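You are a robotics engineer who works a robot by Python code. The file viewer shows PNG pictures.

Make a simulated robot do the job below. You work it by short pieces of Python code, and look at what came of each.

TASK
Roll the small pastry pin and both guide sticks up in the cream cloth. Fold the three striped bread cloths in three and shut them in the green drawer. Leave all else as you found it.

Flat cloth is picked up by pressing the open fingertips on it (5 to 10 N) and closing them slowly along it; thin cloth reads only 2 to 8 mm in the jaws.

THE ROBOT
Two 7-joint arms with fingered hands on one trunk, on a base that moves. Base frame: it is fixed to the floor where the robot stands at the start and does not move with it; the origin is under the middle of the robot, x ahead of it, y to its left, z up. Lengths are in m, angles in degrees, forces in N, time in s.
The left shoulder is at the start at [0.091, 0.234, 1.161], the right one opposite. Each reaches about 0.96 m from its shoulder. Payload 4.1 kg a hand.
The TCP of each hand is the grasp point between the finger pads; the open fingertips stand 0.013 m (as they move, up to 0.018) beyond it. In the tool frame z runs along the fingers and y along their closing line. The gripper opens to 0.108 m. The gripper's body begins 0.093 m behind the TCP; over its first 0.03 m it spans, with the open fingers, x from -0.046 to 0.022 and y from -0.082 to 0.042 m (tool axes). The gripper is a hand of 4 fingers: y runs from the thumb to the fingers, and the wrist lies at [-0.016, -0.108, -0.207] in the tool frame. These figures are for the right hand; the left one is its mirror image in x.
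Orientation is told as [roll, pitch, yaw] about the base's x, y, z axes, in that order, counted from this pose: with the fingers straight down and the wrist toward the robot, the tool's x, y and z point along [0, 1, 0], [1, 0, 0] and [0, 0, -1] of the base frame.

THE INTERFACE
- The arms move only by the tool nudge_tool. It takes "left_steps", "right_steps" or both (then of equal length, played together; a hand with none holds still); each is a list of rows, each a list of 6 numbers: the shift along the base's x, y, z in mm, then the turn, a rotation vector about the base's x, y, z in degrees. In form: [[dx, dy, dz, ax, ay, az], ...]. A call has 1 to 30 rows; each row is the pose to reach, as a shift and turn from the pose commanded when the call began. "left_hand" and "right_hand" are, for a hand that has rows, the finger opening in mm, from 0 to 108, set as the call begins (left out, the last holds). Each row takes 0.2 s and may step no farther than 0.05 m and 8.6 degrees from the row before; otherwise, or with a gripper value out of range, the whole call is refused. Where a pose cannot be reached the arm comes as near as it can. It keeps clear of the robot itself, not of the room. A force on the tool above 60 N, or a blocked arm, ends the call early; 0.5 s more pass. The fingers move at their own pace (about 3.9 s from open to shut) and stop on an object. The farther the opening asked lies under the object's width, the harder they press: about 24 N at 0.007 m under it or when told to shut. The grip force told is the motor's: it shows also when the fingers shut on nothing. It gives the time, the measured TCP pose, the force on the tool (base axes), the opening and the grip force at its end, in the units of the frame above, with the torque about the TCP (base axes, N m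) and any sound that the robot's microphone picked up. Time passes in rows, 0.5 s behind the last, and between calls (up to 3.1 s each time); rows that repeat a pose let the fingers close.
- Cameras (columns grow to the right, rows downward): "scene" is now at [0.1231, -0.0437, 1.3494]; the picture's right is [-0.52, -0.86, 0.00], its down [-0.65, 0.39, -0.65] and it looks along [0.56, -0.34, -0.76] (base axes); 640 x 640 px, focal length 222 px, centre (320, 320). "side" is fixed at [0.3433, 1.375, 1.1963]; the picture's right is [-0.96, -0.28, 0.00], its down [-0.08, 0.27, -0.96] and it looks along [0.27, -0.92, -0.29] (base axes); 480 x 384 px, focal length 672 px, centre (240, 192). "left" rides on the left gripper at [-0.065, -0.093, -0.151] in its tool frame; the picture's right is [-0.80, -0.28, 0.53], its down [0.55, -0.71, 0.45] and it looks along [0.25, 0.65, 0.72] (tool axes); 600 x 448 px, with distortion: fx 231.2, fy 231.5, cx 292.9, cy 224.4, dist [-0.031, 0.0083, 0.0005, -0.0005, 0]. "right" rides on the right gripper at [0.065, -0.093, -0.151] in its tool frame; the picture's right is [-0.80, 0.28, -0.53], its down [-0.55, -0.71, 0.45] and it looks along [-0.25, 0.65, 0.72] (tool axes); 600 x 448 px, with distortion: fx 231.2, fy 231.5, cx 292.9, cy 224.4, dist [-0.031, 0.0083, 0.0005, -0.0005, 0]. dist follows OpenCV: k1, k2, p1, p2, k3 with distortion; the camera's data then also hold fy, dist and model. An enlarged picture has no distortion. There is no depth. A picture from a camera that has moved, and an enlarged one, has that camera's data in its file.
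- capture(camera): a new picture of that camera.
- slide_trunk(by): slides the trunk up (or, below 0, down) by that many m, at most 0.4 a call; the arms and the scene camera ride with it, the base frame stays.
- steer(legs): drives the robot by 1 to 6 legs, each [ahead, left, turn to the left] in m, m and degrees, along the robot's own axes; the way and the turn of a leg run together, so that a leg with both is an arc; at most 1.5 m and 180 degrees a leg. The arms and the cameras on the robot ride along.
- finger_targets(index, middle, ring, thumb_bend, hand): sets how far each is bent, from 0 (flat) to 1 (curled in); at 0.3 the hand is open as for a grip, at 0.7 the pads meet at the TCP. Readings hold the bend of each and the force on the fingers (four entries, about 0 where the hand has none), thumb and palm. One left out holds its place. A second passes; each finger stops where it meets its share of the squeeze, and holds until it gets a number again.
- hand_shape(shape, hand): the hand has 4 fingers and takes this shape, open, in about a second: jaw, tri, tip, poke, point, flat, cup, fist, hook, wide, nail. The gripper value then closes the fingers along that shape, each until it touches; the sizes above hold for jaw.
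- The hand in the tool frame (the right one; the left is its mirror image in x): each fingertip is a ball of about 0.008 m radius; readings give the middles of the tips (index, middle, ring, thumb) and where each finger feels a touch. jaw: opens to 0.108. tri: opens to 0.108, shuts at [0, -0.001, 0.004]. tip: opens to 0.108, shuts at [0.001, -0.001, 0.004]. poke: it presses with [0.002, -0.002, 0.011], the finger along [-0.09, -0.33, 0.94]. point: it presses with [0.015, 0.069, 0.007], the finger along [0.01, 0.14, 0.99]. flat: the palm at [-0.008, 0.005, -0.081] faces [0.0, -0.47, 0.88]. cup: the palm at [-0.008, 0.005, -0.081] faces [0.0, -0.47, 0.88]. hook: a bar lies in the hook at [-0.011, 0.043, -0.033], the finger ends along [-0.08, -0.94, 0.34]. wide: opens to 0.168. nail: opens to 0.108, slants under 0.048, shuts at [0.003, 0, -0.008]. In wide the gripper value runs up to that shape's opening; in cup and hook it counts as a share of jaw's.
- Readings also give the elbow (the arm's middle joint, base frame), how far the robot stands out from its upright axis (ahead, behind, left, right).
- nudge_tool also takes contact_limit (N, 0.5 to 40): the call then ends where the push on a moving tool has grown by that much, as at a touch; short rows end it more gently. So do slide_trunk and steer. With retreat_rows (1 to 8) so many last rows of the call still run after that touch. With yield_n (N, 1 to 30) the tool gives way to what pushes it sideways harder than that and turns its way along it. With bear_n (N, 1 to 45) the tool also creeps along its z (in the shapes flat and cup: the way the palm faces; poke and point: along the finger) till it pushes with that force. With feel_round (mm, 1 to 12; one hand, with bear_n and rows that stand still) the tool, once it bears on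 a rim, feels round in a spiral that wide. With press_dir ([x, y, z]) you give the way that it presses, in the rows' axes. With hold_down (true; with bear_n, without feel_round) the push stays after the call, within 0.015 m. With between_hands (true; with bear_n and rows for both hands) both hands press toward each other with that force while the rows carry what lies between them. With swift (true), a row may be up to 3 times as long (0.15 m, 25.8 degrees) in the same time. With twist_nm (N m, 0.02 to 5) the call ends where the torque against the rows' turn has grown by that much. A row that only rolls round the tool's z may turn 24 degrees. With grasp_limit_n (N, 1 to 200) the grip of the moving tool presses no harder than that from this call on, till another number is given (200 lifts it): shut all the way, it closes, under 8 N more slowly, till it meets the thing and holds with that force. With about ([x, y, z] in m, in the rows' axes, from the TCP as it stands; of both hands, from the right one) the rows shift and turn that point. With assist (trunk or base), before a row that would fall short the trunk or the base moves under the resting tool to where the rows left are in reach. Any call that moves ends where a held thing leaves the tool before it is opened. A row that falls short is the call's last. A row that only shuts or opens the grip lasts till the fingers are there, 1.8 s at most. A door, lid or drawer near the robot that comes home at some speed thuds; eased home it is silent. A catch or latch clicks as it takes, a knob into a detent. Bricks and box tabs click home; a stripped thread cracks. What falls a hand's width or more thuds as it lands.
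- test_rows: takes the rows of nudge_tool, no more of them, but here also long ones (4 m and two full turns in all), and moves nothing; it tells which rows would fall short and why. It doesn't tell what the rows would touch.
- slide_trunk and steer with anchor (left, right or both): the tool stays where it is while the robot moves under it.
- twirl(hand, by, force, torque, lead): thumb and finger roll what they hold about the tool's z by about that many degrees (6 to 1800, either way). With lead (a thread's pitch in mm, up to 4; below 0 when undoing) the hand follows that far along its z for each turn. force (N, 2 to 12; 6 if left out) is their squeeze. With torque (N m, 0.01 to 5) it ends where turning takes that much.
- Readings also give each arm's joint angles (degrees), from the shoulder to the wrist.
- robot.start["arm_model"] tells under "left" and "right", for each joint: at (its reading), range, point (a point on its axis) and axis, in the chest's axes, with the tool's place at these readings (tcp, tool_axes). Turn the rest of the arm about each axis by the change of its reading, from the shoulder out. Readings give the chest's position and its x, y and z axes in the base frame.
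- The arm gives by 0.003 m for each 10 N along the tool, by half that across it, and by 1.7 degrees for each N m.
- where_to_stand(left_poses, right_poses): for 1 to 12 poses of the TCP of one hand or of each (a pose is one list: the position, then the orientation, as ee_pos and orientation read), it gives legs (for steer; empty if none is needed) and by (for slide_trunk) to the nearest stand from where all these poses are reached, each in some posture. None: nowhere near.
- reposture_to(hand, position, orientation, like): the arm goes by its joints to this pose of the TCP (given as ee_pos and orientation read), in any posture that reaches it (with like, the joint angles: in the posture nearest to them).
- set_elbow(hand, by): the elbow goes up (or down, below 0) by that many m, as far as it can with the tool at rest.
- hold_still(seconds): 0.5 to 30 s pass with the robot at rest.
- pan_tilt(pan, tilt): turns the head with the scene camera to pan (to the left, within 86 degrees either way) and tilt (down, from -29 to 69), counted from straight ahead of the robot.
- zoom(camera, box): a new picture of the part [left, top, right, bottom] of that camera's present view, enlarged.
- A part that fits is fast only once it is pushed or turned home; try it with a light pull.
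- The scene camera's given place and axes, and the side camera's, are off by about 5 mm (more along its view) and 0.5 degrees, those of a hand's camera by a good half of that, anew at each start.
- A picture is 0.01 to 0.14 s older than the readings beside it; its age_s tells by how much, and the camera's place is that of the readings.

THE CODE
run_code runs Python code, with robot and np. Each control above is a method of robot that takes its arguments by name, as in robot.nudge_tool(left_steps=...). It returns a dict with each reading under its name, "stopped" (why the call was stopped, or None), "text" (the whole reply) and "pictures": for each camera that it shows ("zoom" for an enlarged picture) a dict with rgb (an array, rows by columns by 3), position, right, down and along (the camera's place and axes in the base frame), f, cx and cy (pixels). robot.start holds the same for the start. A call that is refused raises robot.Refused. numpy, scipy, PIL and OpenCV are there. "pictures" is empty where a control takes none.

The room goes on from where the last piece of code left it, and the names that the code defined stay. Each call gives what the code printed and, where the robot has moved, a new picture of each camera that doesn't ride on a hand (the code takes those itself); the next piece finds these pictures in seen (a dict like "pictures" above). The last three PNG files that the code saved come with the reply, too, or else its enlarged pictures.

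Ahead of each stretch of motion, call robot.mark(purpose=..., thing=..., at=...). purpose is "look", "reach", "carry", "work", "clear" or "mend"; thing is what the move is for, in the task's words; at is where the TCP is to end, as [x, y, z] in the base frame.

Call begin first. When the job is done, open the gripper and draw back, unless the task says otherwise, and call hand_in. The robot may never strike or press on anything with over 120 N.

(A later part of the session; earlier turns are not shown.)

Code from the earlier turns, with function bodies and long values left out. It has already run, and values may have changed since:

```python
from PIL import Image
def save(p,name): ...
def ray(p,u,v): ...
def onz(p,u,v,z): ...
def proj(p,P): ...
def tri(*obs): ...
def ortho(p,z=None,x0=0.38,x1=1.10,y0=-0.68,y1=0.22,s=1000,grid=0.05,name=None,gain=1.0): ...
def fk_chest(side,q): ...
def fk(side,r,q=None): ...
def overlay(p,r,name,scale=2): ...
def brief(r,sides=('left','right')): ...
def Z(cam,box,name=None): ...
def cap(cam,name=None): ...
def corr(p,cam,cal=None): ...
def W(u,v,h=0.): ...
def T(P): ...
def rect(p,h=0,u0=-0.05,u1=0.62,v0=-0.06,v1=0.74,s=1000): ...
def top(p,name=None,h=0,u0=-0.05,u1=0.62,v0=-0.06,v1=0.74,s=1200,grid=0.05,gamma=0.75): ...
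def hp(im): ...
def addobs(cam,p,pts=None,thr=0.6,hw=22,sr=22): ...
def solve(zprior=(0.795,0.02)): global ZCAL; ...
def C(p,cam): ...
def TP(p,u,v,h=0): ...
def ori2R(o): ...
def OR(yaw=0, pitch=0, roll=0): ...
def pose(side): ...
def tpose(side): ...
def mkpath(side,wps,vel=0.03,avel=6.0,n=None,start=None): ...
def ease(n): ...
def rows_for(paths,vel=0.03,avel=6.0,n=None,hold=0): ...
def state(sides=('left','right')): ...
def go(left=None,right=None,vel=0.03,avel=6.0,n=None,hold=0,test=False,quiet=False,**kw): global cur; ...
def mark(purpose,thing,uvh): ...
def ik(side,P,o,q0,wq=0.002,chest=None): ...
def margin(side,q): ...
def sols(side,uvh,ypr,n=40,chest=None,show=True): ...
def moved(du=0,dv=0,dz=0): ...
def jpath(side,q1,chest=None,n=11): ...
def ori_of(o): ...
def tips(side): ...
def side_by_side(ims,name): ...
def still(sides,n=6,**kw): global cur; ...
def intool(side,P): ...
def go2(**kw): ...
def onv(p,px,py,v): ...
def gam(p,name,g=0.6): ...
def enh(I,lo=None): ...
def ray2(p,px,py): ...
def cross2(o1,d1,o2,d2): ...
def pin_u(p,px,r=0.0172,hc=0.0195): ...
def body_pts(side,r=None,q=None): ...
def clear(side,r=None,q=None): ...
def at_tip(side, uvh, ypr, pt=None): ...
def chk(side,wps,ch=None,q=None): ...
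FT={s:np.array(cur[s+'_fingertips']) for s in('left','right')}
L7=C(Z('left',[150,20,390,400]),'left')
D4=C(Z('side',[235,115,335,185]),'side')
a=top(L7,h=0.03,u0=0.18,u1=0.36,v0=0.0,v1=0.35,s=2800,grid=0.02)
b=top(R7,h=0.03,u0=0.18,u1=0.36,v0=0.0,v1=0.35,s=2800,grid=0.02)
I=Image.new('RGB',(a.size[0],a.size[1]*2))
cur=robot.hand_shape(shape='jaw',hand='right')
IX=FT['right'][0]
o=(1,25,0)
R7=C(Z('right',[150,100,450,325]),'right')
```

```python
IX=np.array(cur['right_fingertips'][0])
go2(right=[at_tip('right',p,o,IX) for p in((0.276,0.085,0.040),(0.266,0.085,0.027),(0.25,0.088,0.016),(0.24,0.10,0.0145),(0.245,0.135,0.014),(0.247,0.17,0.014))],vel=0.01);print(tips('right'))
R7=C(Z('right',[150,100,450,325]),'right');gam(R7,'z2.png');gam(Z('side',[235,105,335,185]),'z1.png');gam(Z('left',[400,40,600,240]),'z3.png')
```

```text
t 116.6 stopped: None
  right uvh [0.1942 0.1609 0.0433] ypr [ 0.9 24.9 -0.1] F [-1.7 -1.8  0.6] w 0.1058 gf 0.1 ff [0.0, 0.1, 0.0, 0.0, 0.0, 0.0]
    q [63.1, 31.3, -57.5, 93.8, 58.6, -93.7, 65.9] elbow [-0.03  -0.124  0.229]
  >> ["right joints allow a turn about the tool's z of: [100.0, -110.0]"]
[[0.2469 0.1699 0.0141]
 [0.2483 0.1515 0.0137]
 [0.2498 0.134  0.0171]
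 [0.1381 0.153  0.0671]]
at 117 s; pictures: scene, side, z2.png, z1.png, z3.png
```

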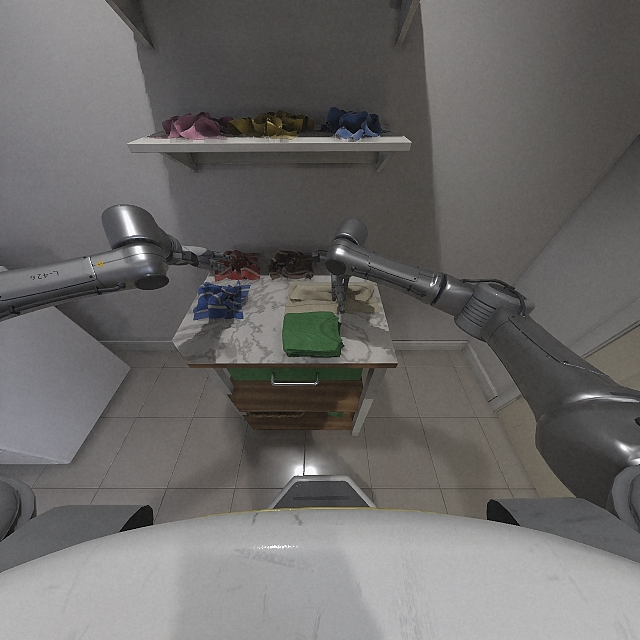

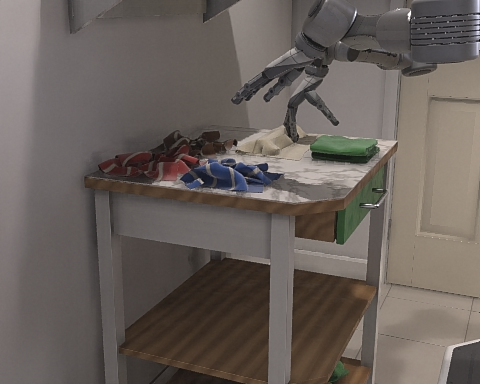

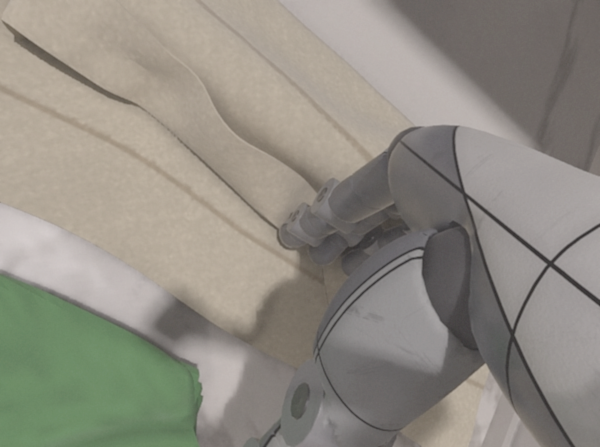

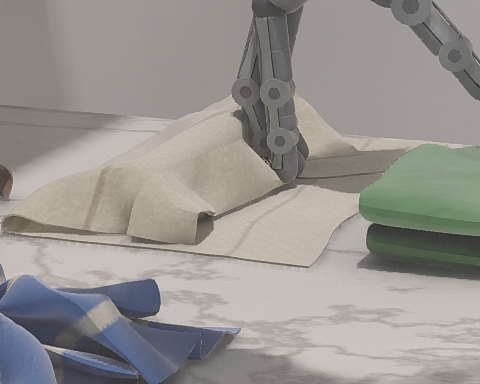

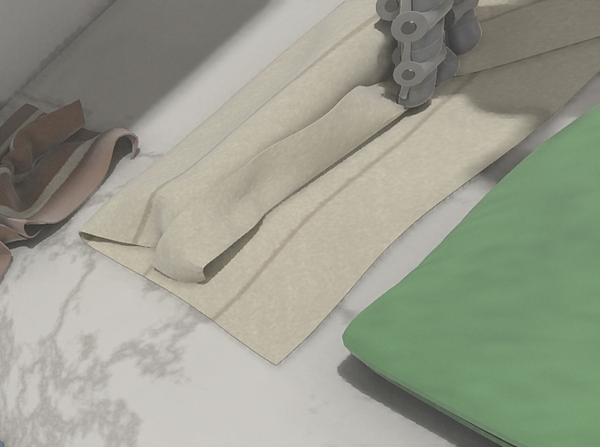

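```python
L7=C(Z('left',[400,40,600,240]),'left');R7=C(Z('right',[110,60,380,280]),'right')
print(T(L7['position']),T(R7['position']))
a=top(L7,h=0.03,u0=0.2,u1=0.36,v0=0.1,v1=0.36,s=3400,grid=0.02);b=top(R7,h=0.03,u0=0.2,u1=0.36,v0=0.1,v1=0.36,s=3400,grid=0.02)
I=Image.new('RGB',(a.size[0],a.size[1]*2));I.paste(enh(a),(0,0));I.paste(enh(b),(0,a.size[1]));I.save('o1.png')
gam(Z('side',[235,125,305,175]),'z1.png')
```

```text
[0.06148378 0.47391072 0.29765655] [0.174187   0.225409   0.21953626]
at 117 s; pictures: o1.png, z1.png
```

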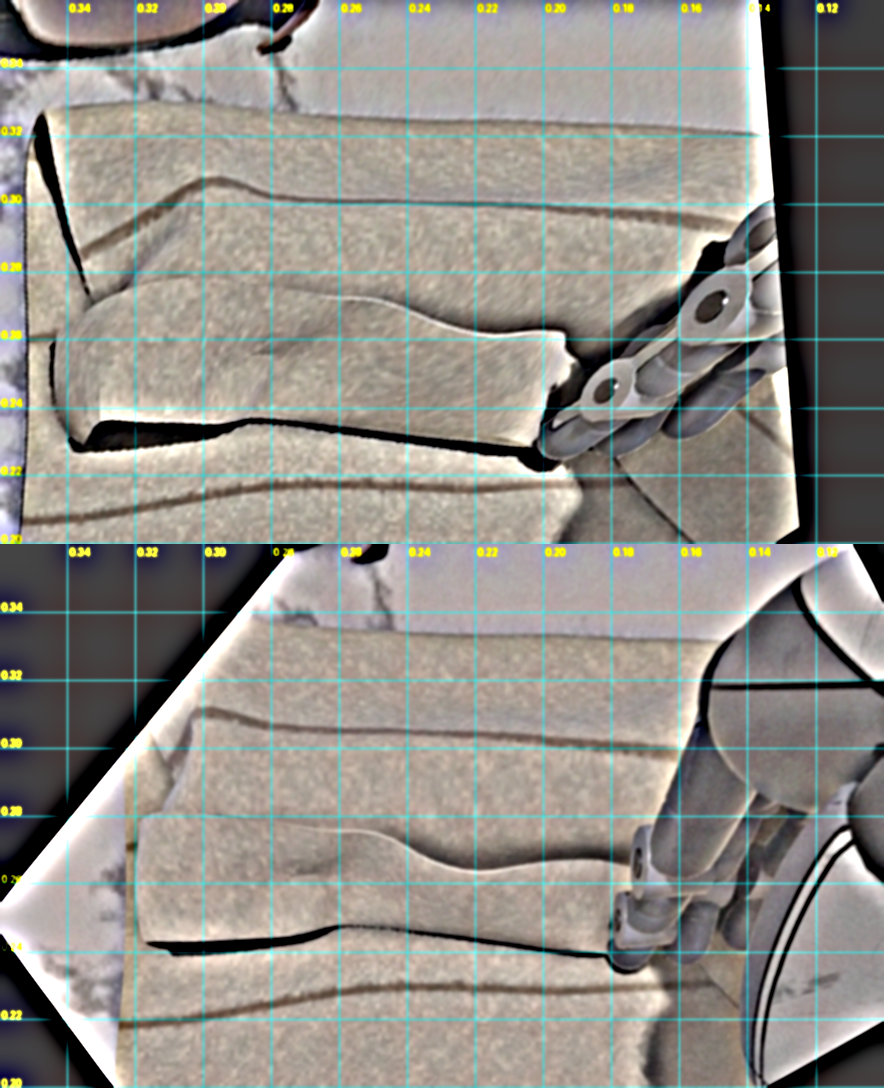

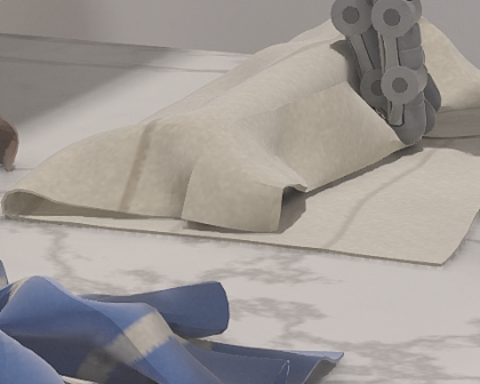

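```python
go2(right=[at_tip('right',p,o,IX) for p in((0.25,0.165,0.035),(0.27,0.19,0.05),(0.279,0.228,0.046))],vel=0.015);print(tips('right'))
L7=C(Z('left',[400,40,600,240]),'left');gam(L7,'z3.png');R7=C(Z('right',[150,120,420,330]),'right');gam(R7,'z2.png');gam(Z('side',[235,115,315,175]),'z1.png')
```

```text
t 118.6 stopped: None
  right uvh [0.2265 0.2186 0.0755] ypr [ 0.9 24.9 -0.1] F [ 0.2 -2.1  1.6] w 0.1058 gf 0.1 ff [0.0, 0.0, 0.0, 0.1, 0.0, 0.1]
    q [70.3, 23.1, -57.4, 81.6, 60.0, -94.2, 63.9] elbow [-0.006 -0.059  0.255]
  >> ["right joints allow a turn about the tool's z of: [70.0, -90.0]"]
[[0.2792 0.2276 0.0463]
 [0.2806 0.2092 0.0459]
 [0.2821 0.1916 0.0493]
 [0.1704 0.2107 0.0993]]
at 119 s; pictures: scene, side, z3.png, z2.png, z1.png
```

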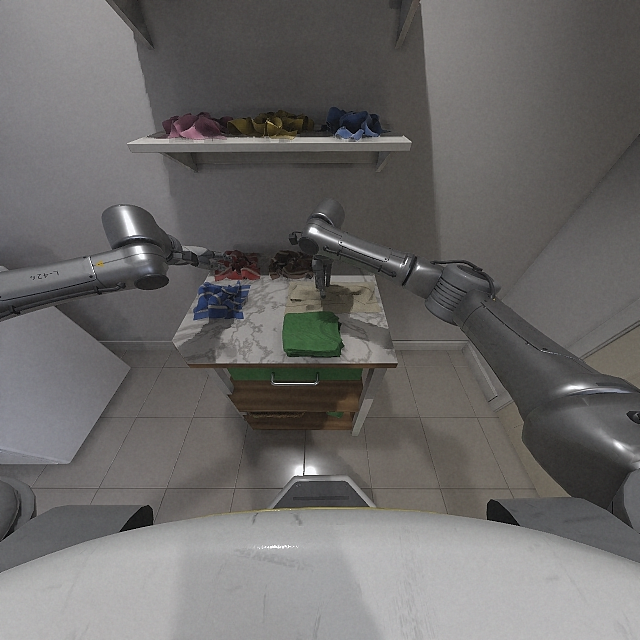

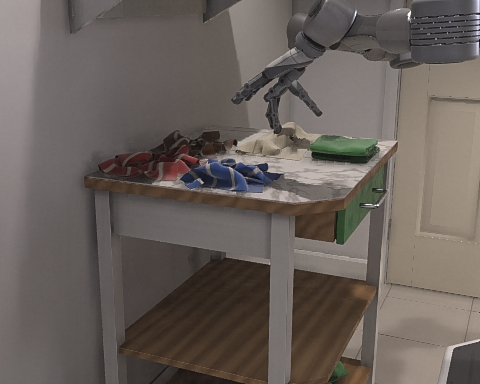

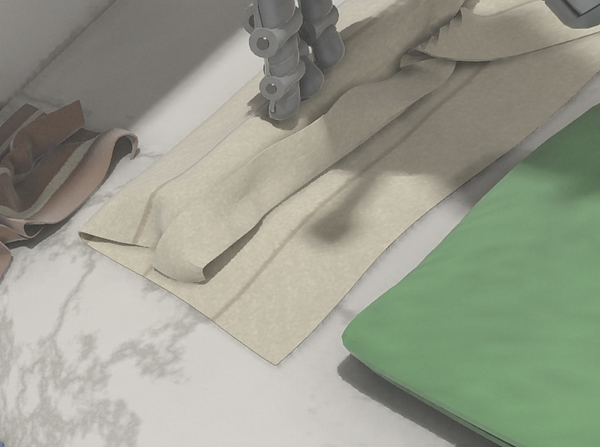

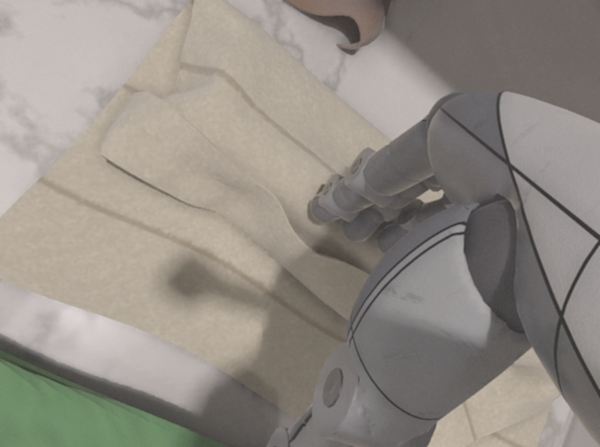

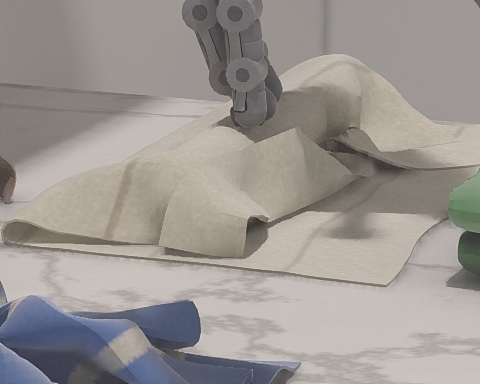

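```python
go2(right=[at_tip('right',p,o,IX) for p in((0.272,0.224,0.036),(0.265,0.224,0.024),(0.261,0.24,0.019),(0.26,0.275,0.018),(0.259,0.30,0.017))],vel=0.008);print(tips('right'))
L7=C(Z('left',[400,40,600,240]),'left');gam(L7,'z3.png');R7=C(Z('right',[150,120,420,330]),'right');gam(R7,'z2.png');gam(Z('side',[235,115,315,175]),'z1.png')
```

```text
t 122.0 stopped: None
  right uvh [0.2064 0.2908 0.046 ] ypr [ 1.3 25.2  0.2] F [ 0.8 -1.7  0.5] w 0.1048 gf 0.0 ff [0.0, 0.0, 0.1, 0.0, 0.0, 0.0]
    q [71.1, 15.0, -60.7, 76.9, 57.8, -92.1, 68.0] elbow [-0.008 -0.004  0.243]
  >> ["right joints allow a turn about the tool's z of: [60.0, -90.0]"]
[[0.2596 0.2998 0.0161]
 [0.2609 0.2828 0.0153]
 [0.262  0.2643 0.0194]
 [0.1505 0.2826 0.0701]]
at 122 s; pictures: scene, side, z3.png, z2.png, z1.png
```

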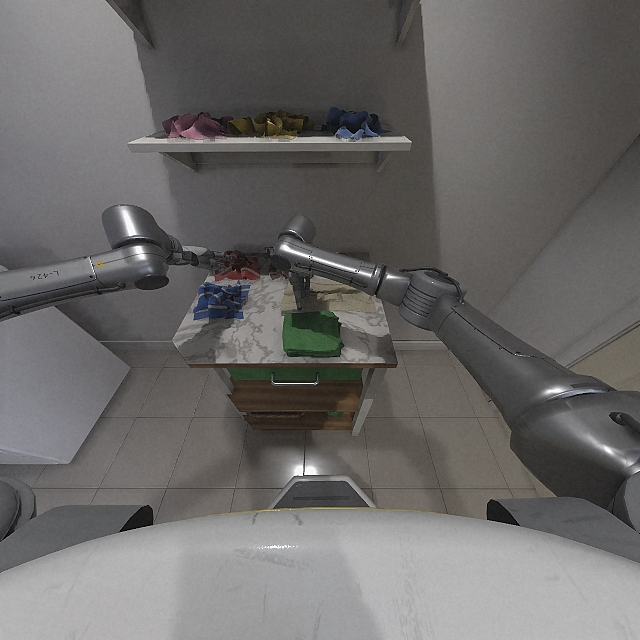

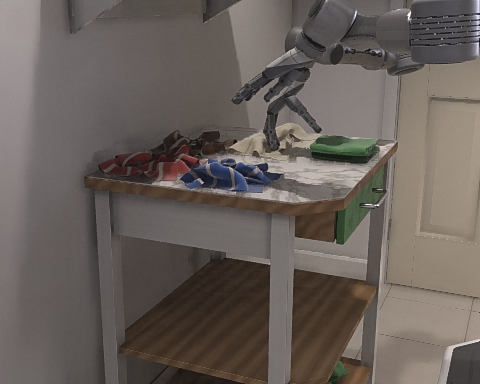

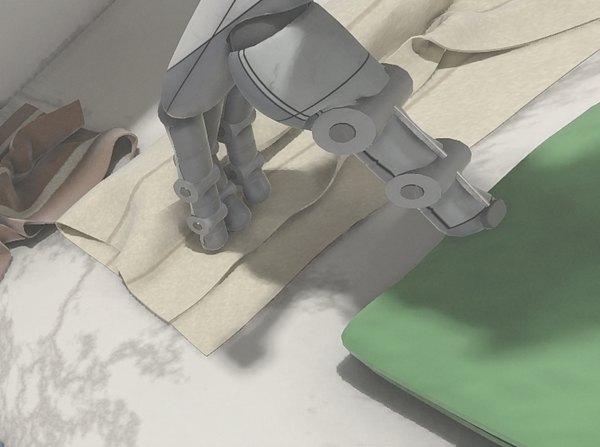

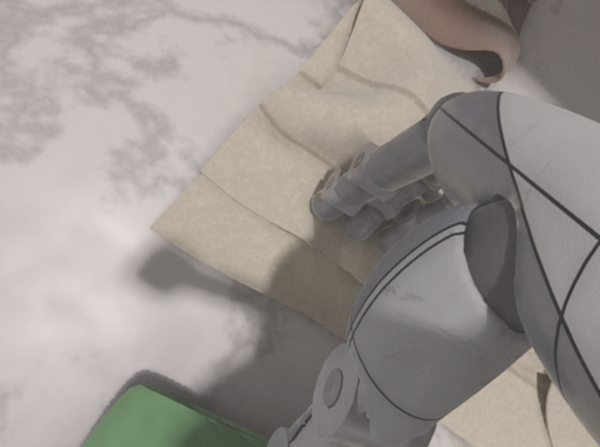

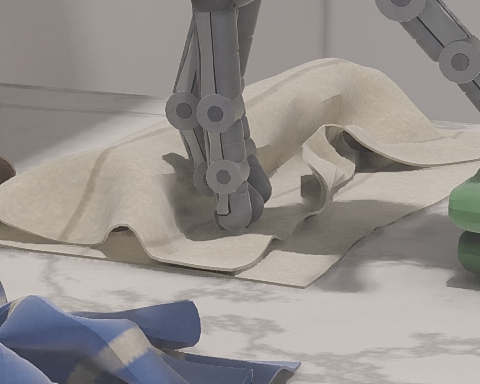

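```python
mark('reach','cream cloth',(0.15,0.15,0.1))
go2(right=[(0.2,0.285,0.075,2,22,0),(0.16,0.17,0.10,8,0,0),(0.15,0.13,0.10,10,-8,0)],vel=0.03)
cur=robot.hand_shape(shape='flat',hand='right');FT['right']=np.array(cur['right_fingertips']);print(FT['right'])
L7=C(Z('left',[380,20,600,240]),'left');gam(L7,'z3.png');R7=C(Z('right',[40,80,440,380]),'right');gam(R7,'z2.png')
A5=C(Z('scene',[270,255,400,385]),'scene');gam(A5,'z1.png')
```

```text
t 124.1 stopped: None
  right uvh [0.1498 0.1299 0.1001] ypr [ 9.7 -8.1 -0. ] F [-0.2 -0.8  0.1] w 0.1048 gf 0.2 ff [0.0, 0.0, 0.1, 0.0, 0.0, 0.0]
    q [53.8, 46.3, -61.8, 127.1, 26.0, -85.3, 74.9] elbow [-0.087 -0.226  0.217]
  >> ["right joints allow a turn about the tool's z of: [90.0, -250.0]"]
[[ 0.0126  0.1029 -0.025 ]
 [-0.011   0.1092 -0.0162]
 [-0.0347  0.0999 -0.0202]
 [ 0.0129  0.051  -0.0273]]
at 125 s; pictures: scene, side, z3.png, z2.png, z1.png
```

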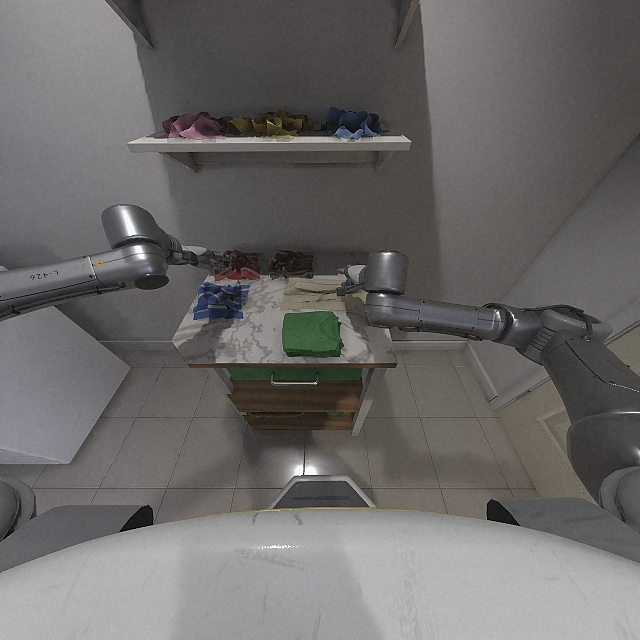

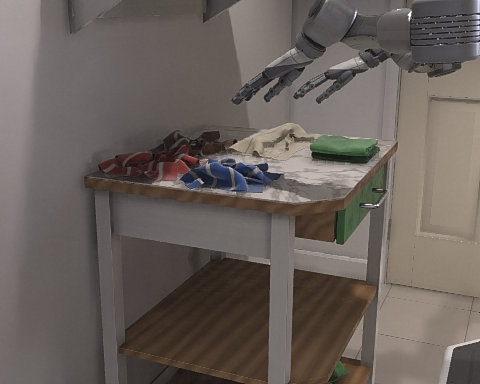

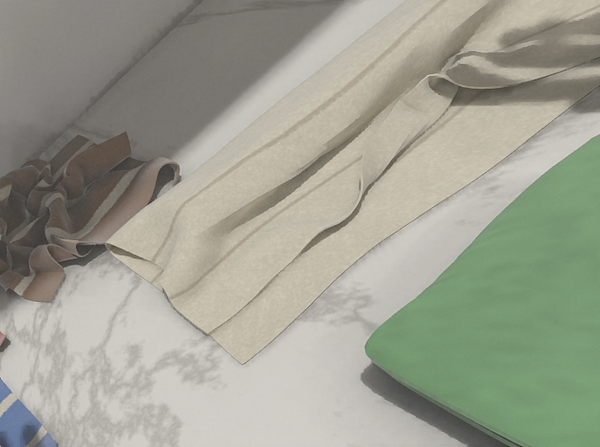

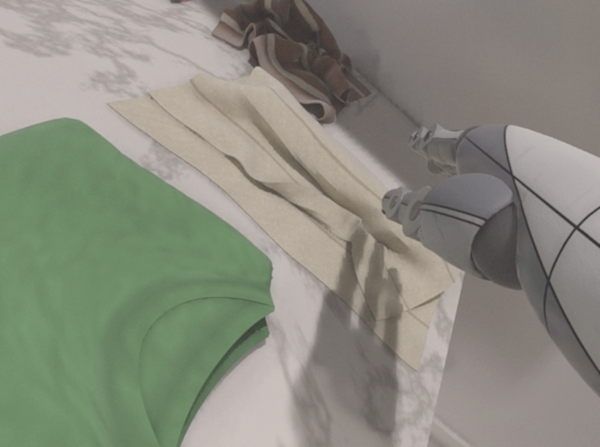

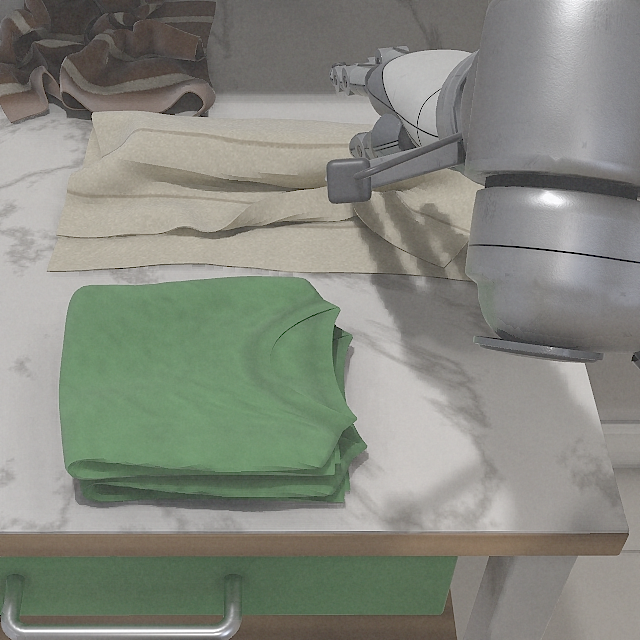

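```python
print(T(L7['position']),T(R7['position']),T(A5['position']))
a=top(R7,h=0.01,u0=0.15,u1=0.42,v0=-0.01,v1=0.39,s=2400,grid=0.02);b=top(A5,h=0.01,u0=0.15,u1=0.42,v0=-0.01,v1=0.39,s=2400,grid=0.02)
I=Image.new('RGB',(a.size[0],a.size[1]*2));I.paste(a,(0,0));I.paste(b,(0,a.size[1]));I.save('o1.png')
gam(Z('side',[220,115,320,175]),'z1.png');gam(Z('left',[480,20,600,130]),'z2.png')
```

```text
[0.06122505 0.4734829  0.29745662] [0.02942187 0.17562543 0.23805247] [-0.32776749  0.22431064  0.54919069]
at 125 s; pictures: o1.png, z1.png, z2.png
```

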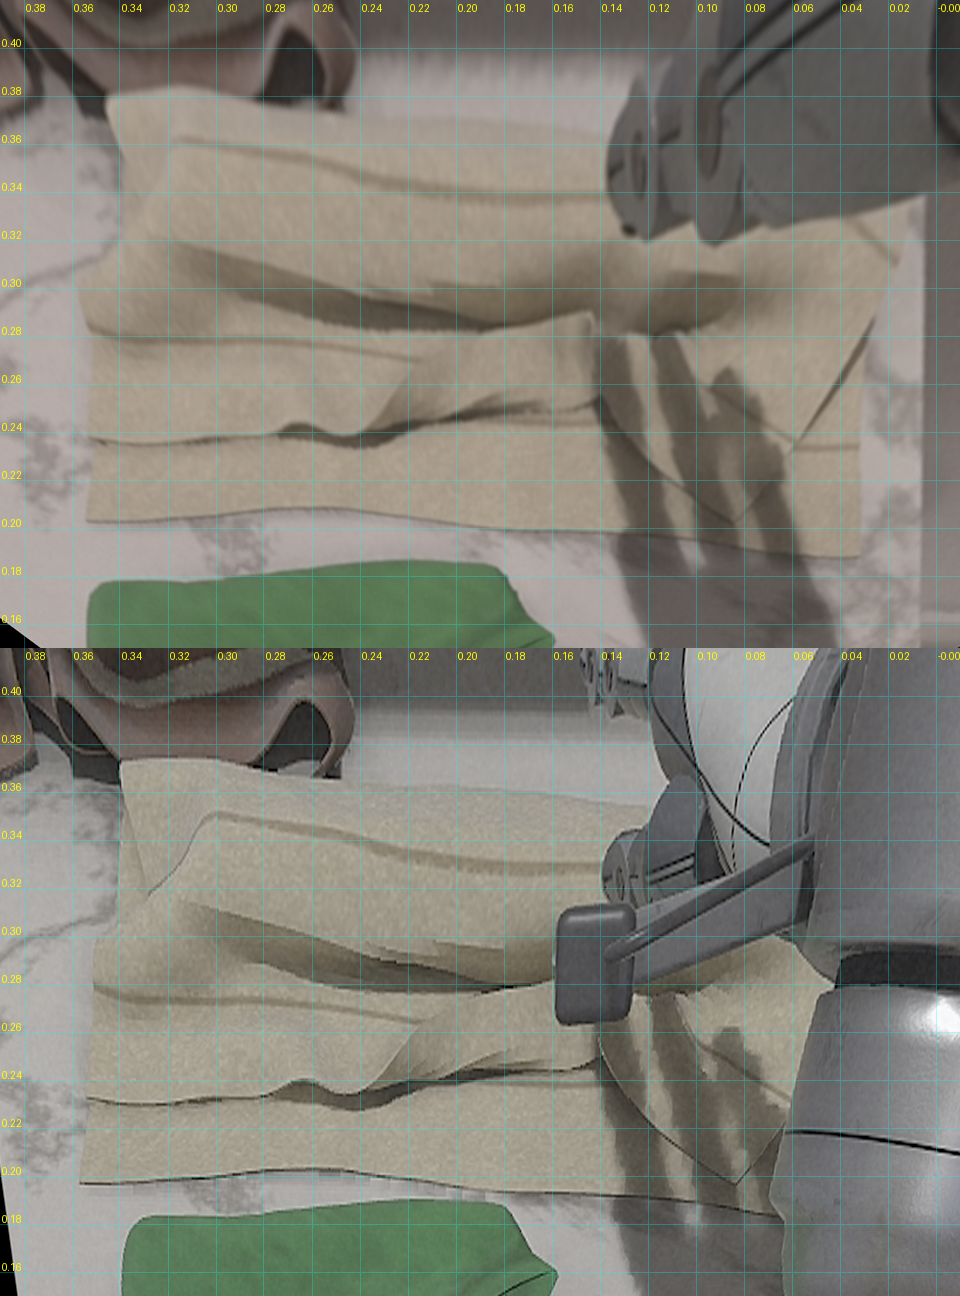

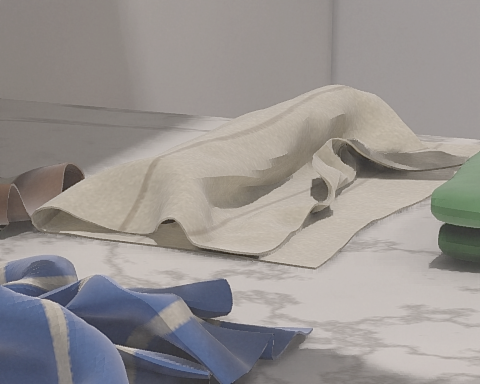

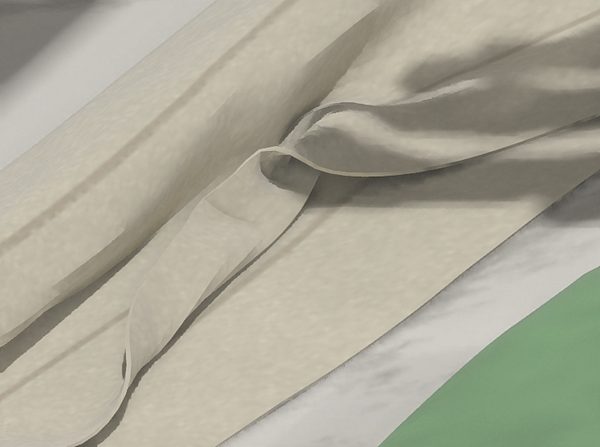

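```python
FT['left']=np.array(cur['left_fingertips']);ol=(-6,25,0)
mark('mend','cream cloth',at_tip('left',(0.315,0.255,0.022),ol))
go2(left=[(0.2,0.36,0.125,-8,15,0),at_tip('left',(0.341,0.26,0.06),ol),at_tip('left',(0.341,0.255,0.035),ol),at_tip('left',(0.341,0.255,0.022),ol)],vel=0.025)
print(tips('left'))
go2(left=[at_tip('left',(0.314,0.252,0.022),ol)],vel=0.008)
print(tips('left'))
R7=C(Z('right',[40,80,440,380]),'right');gam(R7,'z2.png');gam(Z('side',[220,105,340,185]),'z1.png')
```

```text
t 128.3 stopped: None
  left uvh [0.2271 0.2538 0.0529] ypr [-5.7 24.6  0.4] F [ 0.1 -0.6  2.3] w 0.1037 gf 0.2 ff [0.0, 0.0, 0.0, 0.0, 0.0, 0.0]
    q [74.2, 30.0, -69.3, 84.2, 67.8, -83.3, 62.0] elbow [-0.003  0.538  0.289]
  >> ["left joints allow a turn about the tool's z of: [90.0, -80.0]"]
[[0.3313 0.2317 0.0344]
 [0.3415 0.2544 0.0246]
 [0.3364 0.2777 0.0327]
 [0.2855 0.2341 0.0581]]
t 129.9 stopped: None
  left uvh [0.2004 0.2535 0.051 ] ypr [-5.8 24.7 -0.2] F [ 1.4 -1.3  2.4] w 0.1037 gf 0.1 ff [0.0, 0.0, 0.0, 0.0, 0.0, 0.0]
    q [72.9, 32.4, -69.7, 91.2, 67.5, -83.8, 66.6] elbow [-0.008  0.556  0.286]
  >> ["left joints allow a turn about the tool's z of: [100.0, -90.0]"]
[[0.3046 0.2314 0.0324]
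 [0.3117 0.253  0.0217]
 [0.3112 0.2769 0.0298]
 [0.2588 0.234  0.0562]]
at 130 s; pictures: scene, side, z2.png, z1.png
```

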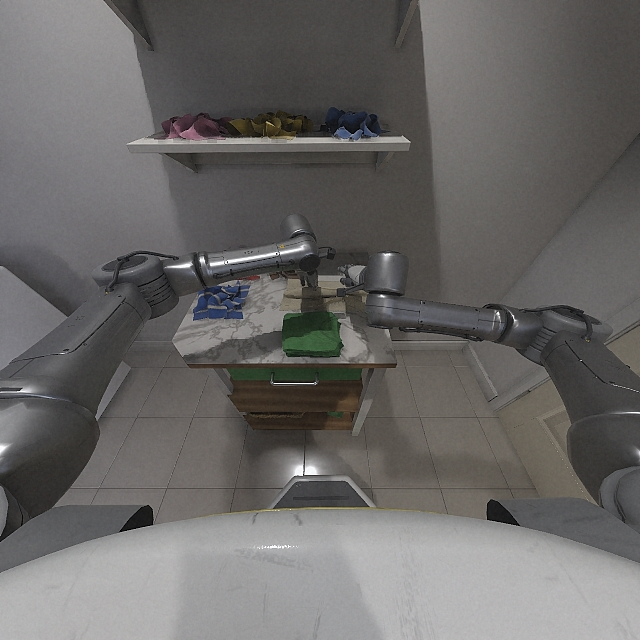

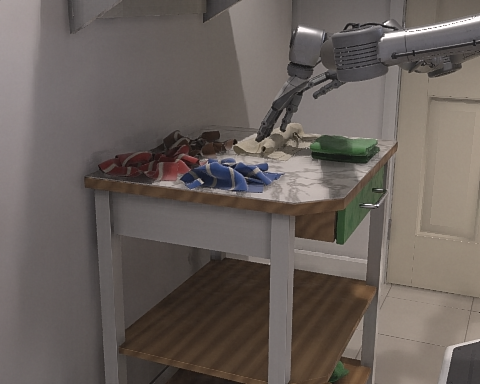

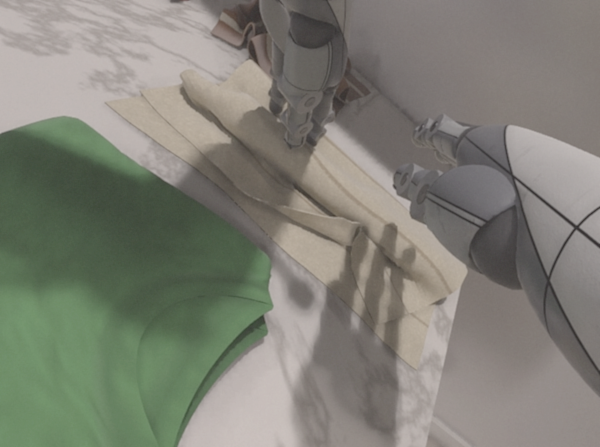

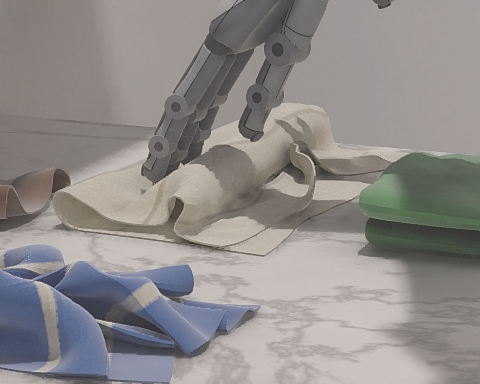

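```python
mark('reach','cream cloth',(0.14,0.31,0.1))
go2(left=[at_tip('left',(0.313,0.255,0.06),ol),(0.14,0.33,0.10,-10,-5,0)],vel=0.025)
R7=C(Z('right',[40,80,440,380]),'right');L7=C(Z('left',[200,80,600,380]),'left')
print(T(L7['position']),T(R7['position']))
a=top(R7,h=0.01,u0=0.15,u1=0.42,v0=-0.01,v1=0.39,s=2400,grid=0.02);b=top(L7,h=0.01,u0=0.15,u1=0.42,v0=-0.01,v1=0.39,s=2400,grid=0.02)
I=Image.new('RGB',(a.size[0],a.size[1]*2));I.paste(a,(0,0));I.paste(b,(0,a.size[1]));I.save('o1.png')
D4=C(Z('side',[220,115,320,175]),'side');gam(D4,'z1.png')
```

```text
t 133.1 stopped: None
  left uvh [0.1398 0.3315 0.0987] ypr [-10.1  -4.3   0.3] F [ 0.1 -1.4  0.2] w 0.1037 gf 0.1 ff [0.0, 0.0, 0.0, 0.1, 0.0, 0.0]
    q [61.5, 53.2, -70.5, 128.9, 32.9, -80.1, 81.0] elbow [-0.081  0.694  0.275]
  >> ["left joints allow a turn about the tool's z of: [240.0, -90.0]"]
[0.02855761 0.28565969 0.23973265] [0.02925254 0.17430098 0.23775178]
at 133 s; pictures: scene, side, o1.png, z1.png
```

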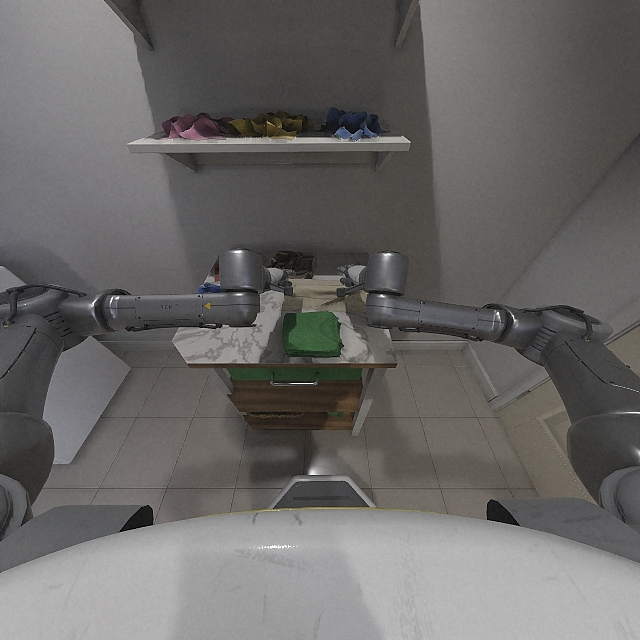

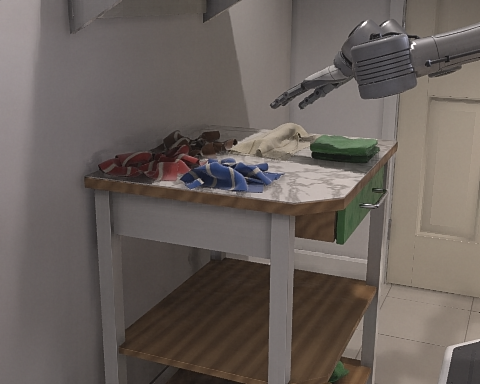

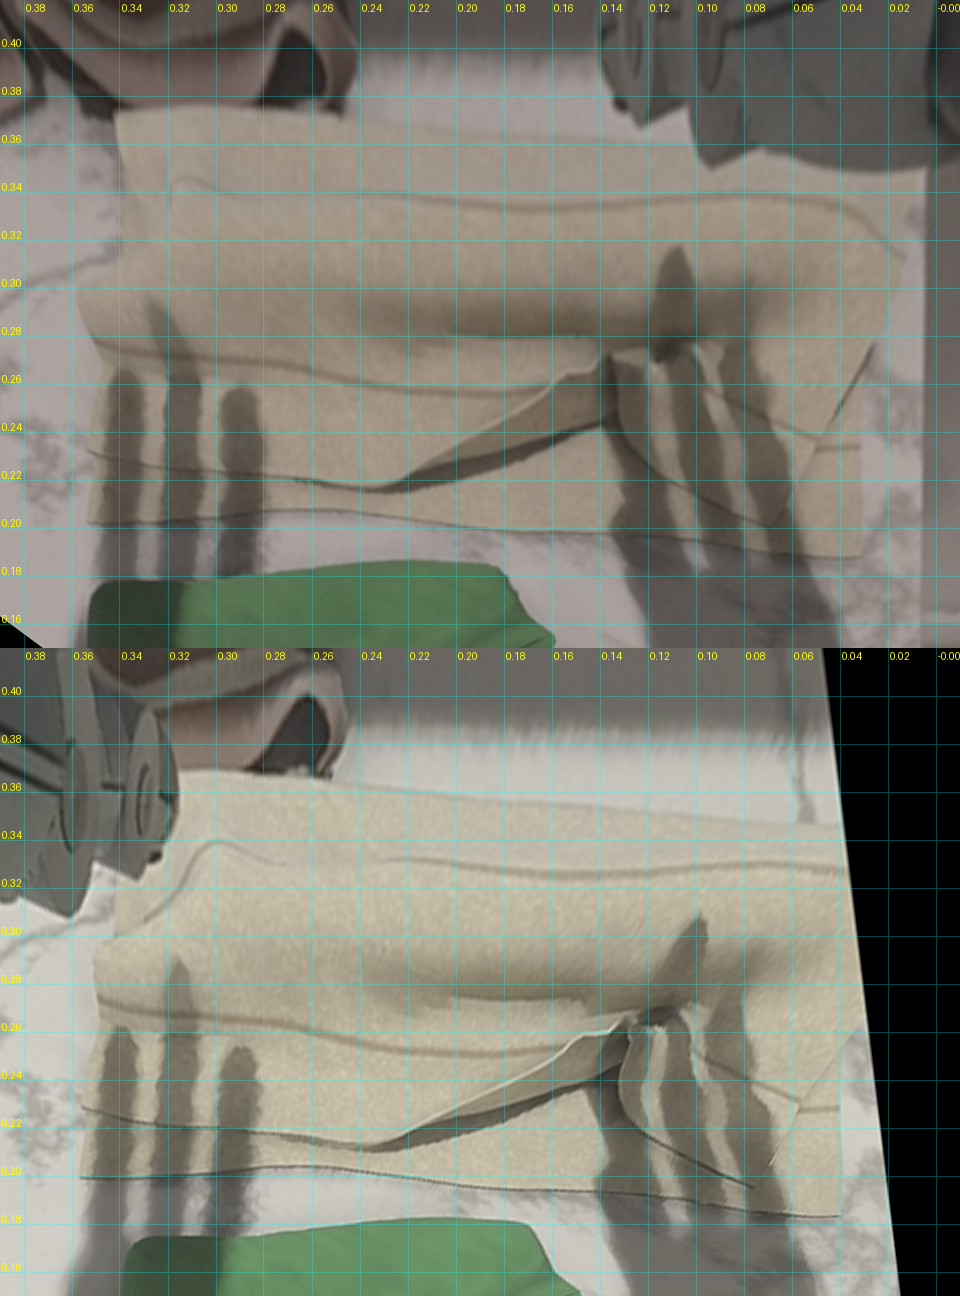

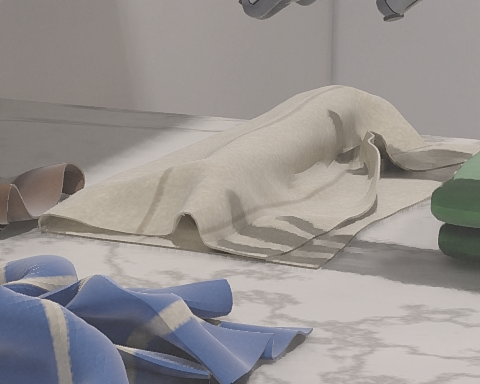

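```python
P=W(0.255,0.13,0.02)
ims=[]
for cam,hw in(('left',45),('right',50)):
    p=C(cap(cam),cam);c=proj(p,P)[0];z=Z(cam,[int(c[0]-hw*1.33),int(c[1]-hw),int(c[0]+hw*1.33),int(c[1]+hw)]);gam(z,'z_%s.png'%cam)
gam(Z('side',[275,128,315,160]),'z1.png')
```

```text
at 133 s; pictures: z_left.png, z_right.png, z1.png
```

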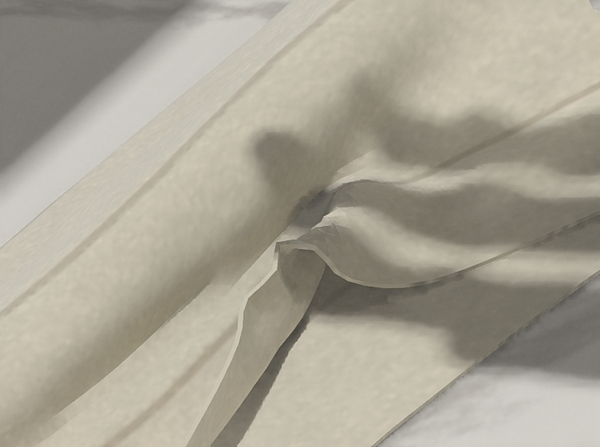

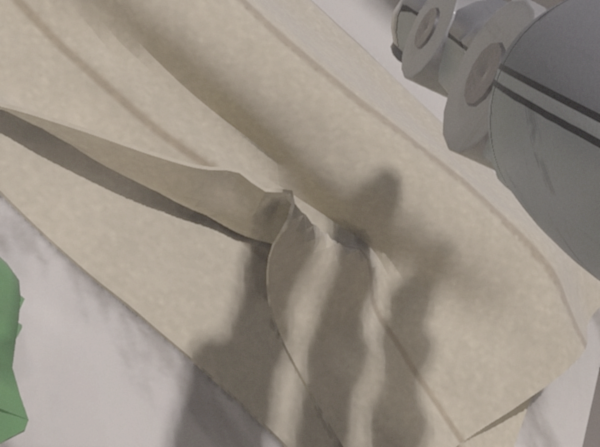

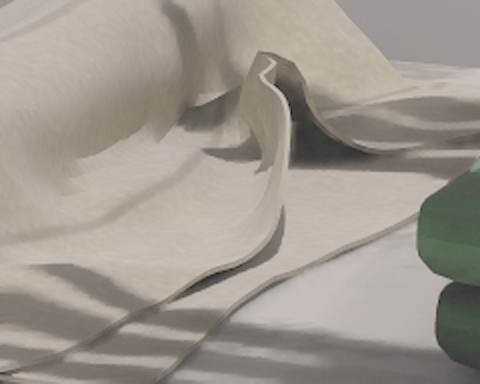

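```python
FT={s:np.array(cur[s+'_fingertips']) for s in('left','right')};print(FT)
def rollpt(uc,v,theta,s,tilt,R=0.025,hc=0.0195):
    th=np.radians(theta);tl=np.radians(tilt)
    return (uc-R*np.sin(th)+s*np.cos(tl),v,hc+R*np.cos(th)-s*np.sin(tl))
def rwp(side,uc,v,theta,s,pitch,lift=0,R=0.025):
    yaw=8 if side=='right' else -10
    p=rollpt(uc,v,theta,s,28+pitch,R)
    return at_tip(side,(p[0],p[1],p[2]+lift),(yaw,pitch,0))
UL,UR=0.298,0.294;VL,VR=0.27,0.115
mark('work','cream cloth',rwp('right',UR+0.036,VR,18,0.03,-10))
go2(left=[rwp('left',UL,VL,32,0,-4,0.025),rwp('left',UL,VL,32,0,-4)],right=[rwp('right',UR,VR,32,0,-4,0.025),rwp('right',UR,VR,32,0,-4)],vel=0.015)
print(tips('left'),tips('right'));clear('left');clear('right')
gam(Z('side',[220,105,340,185]),'z1.png');gam(Z('left',[200,100,560,370]),'z2.png');gam(Z('right',[60,100,420,370]),'z3.png')
```

```text
{'left': array([[-0.0133,  0.1038, -0.0272],
       [ 0.0121,  0.1146, -0.0212],
       [ 0.0344,  0.1068, -0.0259],
       [-0.0136,  0.0524, -0.0298]]), 'right': array([[ 0.0132,  0.1048, -0.0265],
       [-0.0108,  0.1151, -0.0214],
       [-0.0353,  0.1059, -0.0263],
       [ 0.0136,  0.0544, -0.0307]])}
t 136.1 stopped: None
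  left uvh [0.1715 0.2772 0.0125] ypr [-10.1  -4.5  -0.2] F [-0.  -1.8  1.3] w 0.1037 gf 0.0 ff [0.0, 0.0, 0.0, 0.0, 0.0, 0.0]
    q [58.0, 41.4, -76.0, 114.3, 23.6, -74.7, 81.9] elbow [-0.064  0.637  0.217]
  right uvh [0.1666 0.1112 0.0113] ypr [ 8.  -4.4  0.1] F [ 0.4 -0.4 -0.3] w 0.0 gf 0.0 ff [0.0, 0.1, 0.0, 0.1, 0.1, 0.1]
    q [47.7, 44.6, -65.1, 117.4, 21.7, -76.8, 73.5] elbow [-0.108 -0.226  0.18 ]
  >> ["left joints allow a turn about the tool's z of: [60.0, -50.0]", "right joints allow a turn about the tool's z of: [50.0, -240.0]"]
[[0.269  0.2464 0.0478]
 [0.2855 0.2694 0.0425]
 [0.2804 0.2928 0.0466]
 [0.2183 0.2552 0.0464]] [[0.2662 0.1385 0.0458]
 [0.2793 0.1153 0.041 ]
 [0.2741 0.0906 0.0456]
 [0.2161 0.1318 0.0461]]
left | wrist low [-0.    0.32  0.11] | fore low [0.   0.32 0.12] | elbow low [-0.01  0.62  0.19] | cam low [0.04 0.26 0.14]
right | wrist low [0.03 0.09 0.14] | fore low [ 0.02 -0.01  0.17] | cam low [0.04 0.14 0.13]
at 136 s; pictures: scene, side, z1.png, z2.png, z3.png
```

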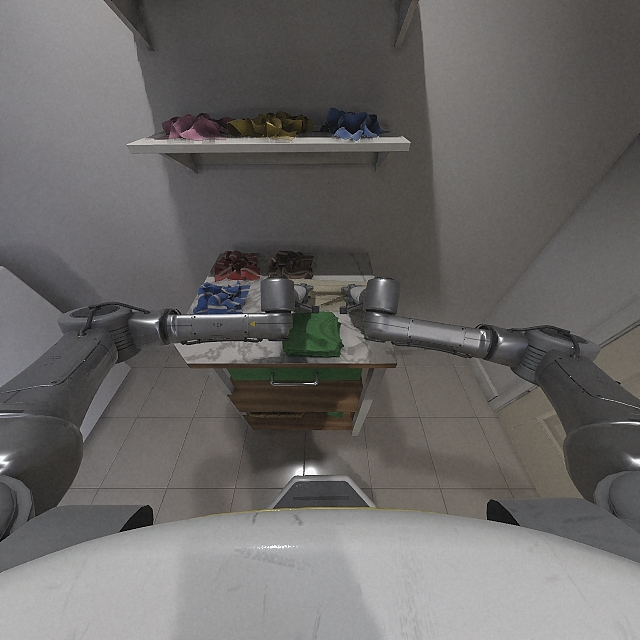

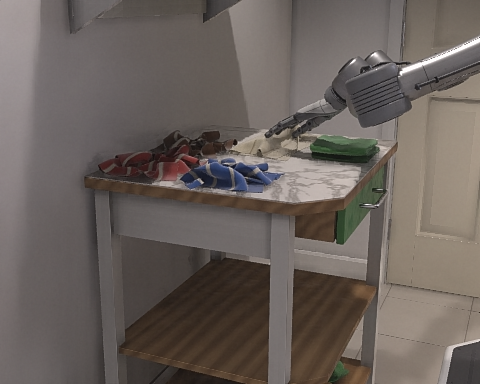

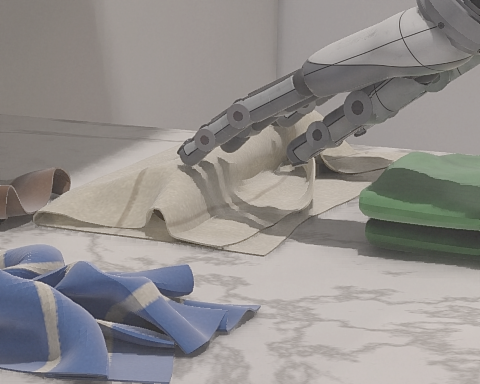

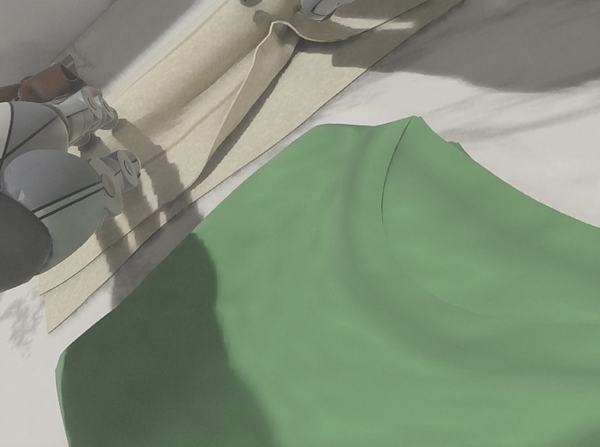

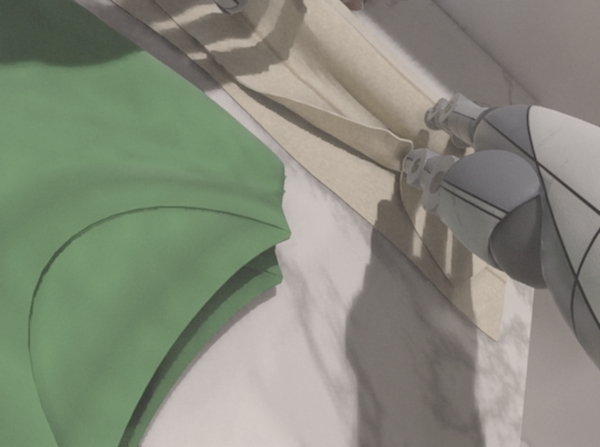

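```python
def stroke_back(side,uc,v,R):
    return [rwp(side,uc,v,32,0,-4,0,R),rwp(side,uc+0.003,v,22,0,-6,0,R),rwp(side,uc+0.019,v,19,0.015,-9,0,R),rwp(side,uc+0.036,v,16,0.030,-12,0,R)]
go2(left=stroke_back('left',UL,VL,0.0235),right=stroke_back('right',UR+0.001,VR,0.0225),vel=0.008)
print(tips('left'),tips('right'));print(np.array(cur['left_fingertips'])-FT['left']);print(np.array(cur['right_fingertips'])-FT['right']);clear('left')
gam(Z('side',[215,105,335,185]),'z1.png');gam(Z('left',[200,60,560,330]),'z2.png');gam(Z('right',[60,60,480,375]),'z3.png')
```

```text
t 139.1 stopped: None
  left uvh [ 0.2474  0.2771 -0.0113] ypr [-10.  -11.5   0. ] F [-0.6 -1.6  0.3] w 0.1037 gf 0.0 ff [0.0, 0.0, 0.0, 0.0, 0.0, 0.1]
    q [57.1, 37.5, -76.2, 99.4, 15.7, -63.3, 80.4] elbow [-0.06   0.616  0.198]
  right uvh [ 0.2457  0.1105 -0.0105] ypr [  8.2 -12.4   0.2] F [-0.3 -1.4  4.1] w 0.1037 gf 0.0 ff [0.0, 0.0, 0.0, 0.0, 0.1, 0.0]
    q [47.9, 40.7, -65.5, 102.4, 13.3, -63.4, 72.3] elbow [-0.1   -0.205  0.165]
  >> ["left joints allow a turn about the tool's z of: [60.0, -50.0]", "right joints allow a turn about the tool's z of: [50.0, -60.0]"]
[[0.3379 0.2484 0.0339]
 [0.3555 0.2694 0.0321]
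 [0.3506 0.2959 0.0354]
 [0.2898 0.2553 0.028 ]] [[0.3389 0.1363 0.0382]
 [0.3512 0.1138 0.03  ]
 [0.3466 0.0903 0.0364]
 [0.2899 0.1304 0.0312]]
[[ 7.0e-04 -2.6e-03  1.7e-03]
 [-9.0e-04 -3.0e-04  2.0e-04]
 [ 2.0e-03 -1.1e-03 -3.0e-04]
 [-5.0e-04  1.0e-04  4.0e-04]]
[[-0.0008 -0.0007 -0.0004]
 [-0.0009 -0.004   0.0043]
 [ 0.001  -0.0011  0.0012]
 [ 0.      0.      0.    ]]
left | wrist low [0.06 0.32 0.06] | fore low [0.05 0.33 0.07] | elbow low [-0.    0.6   0.17] | cam low [0.1  0.22 0.1 ]
at 140 s; pictures: scene, side, z1.png, z2.png, z3.png
```

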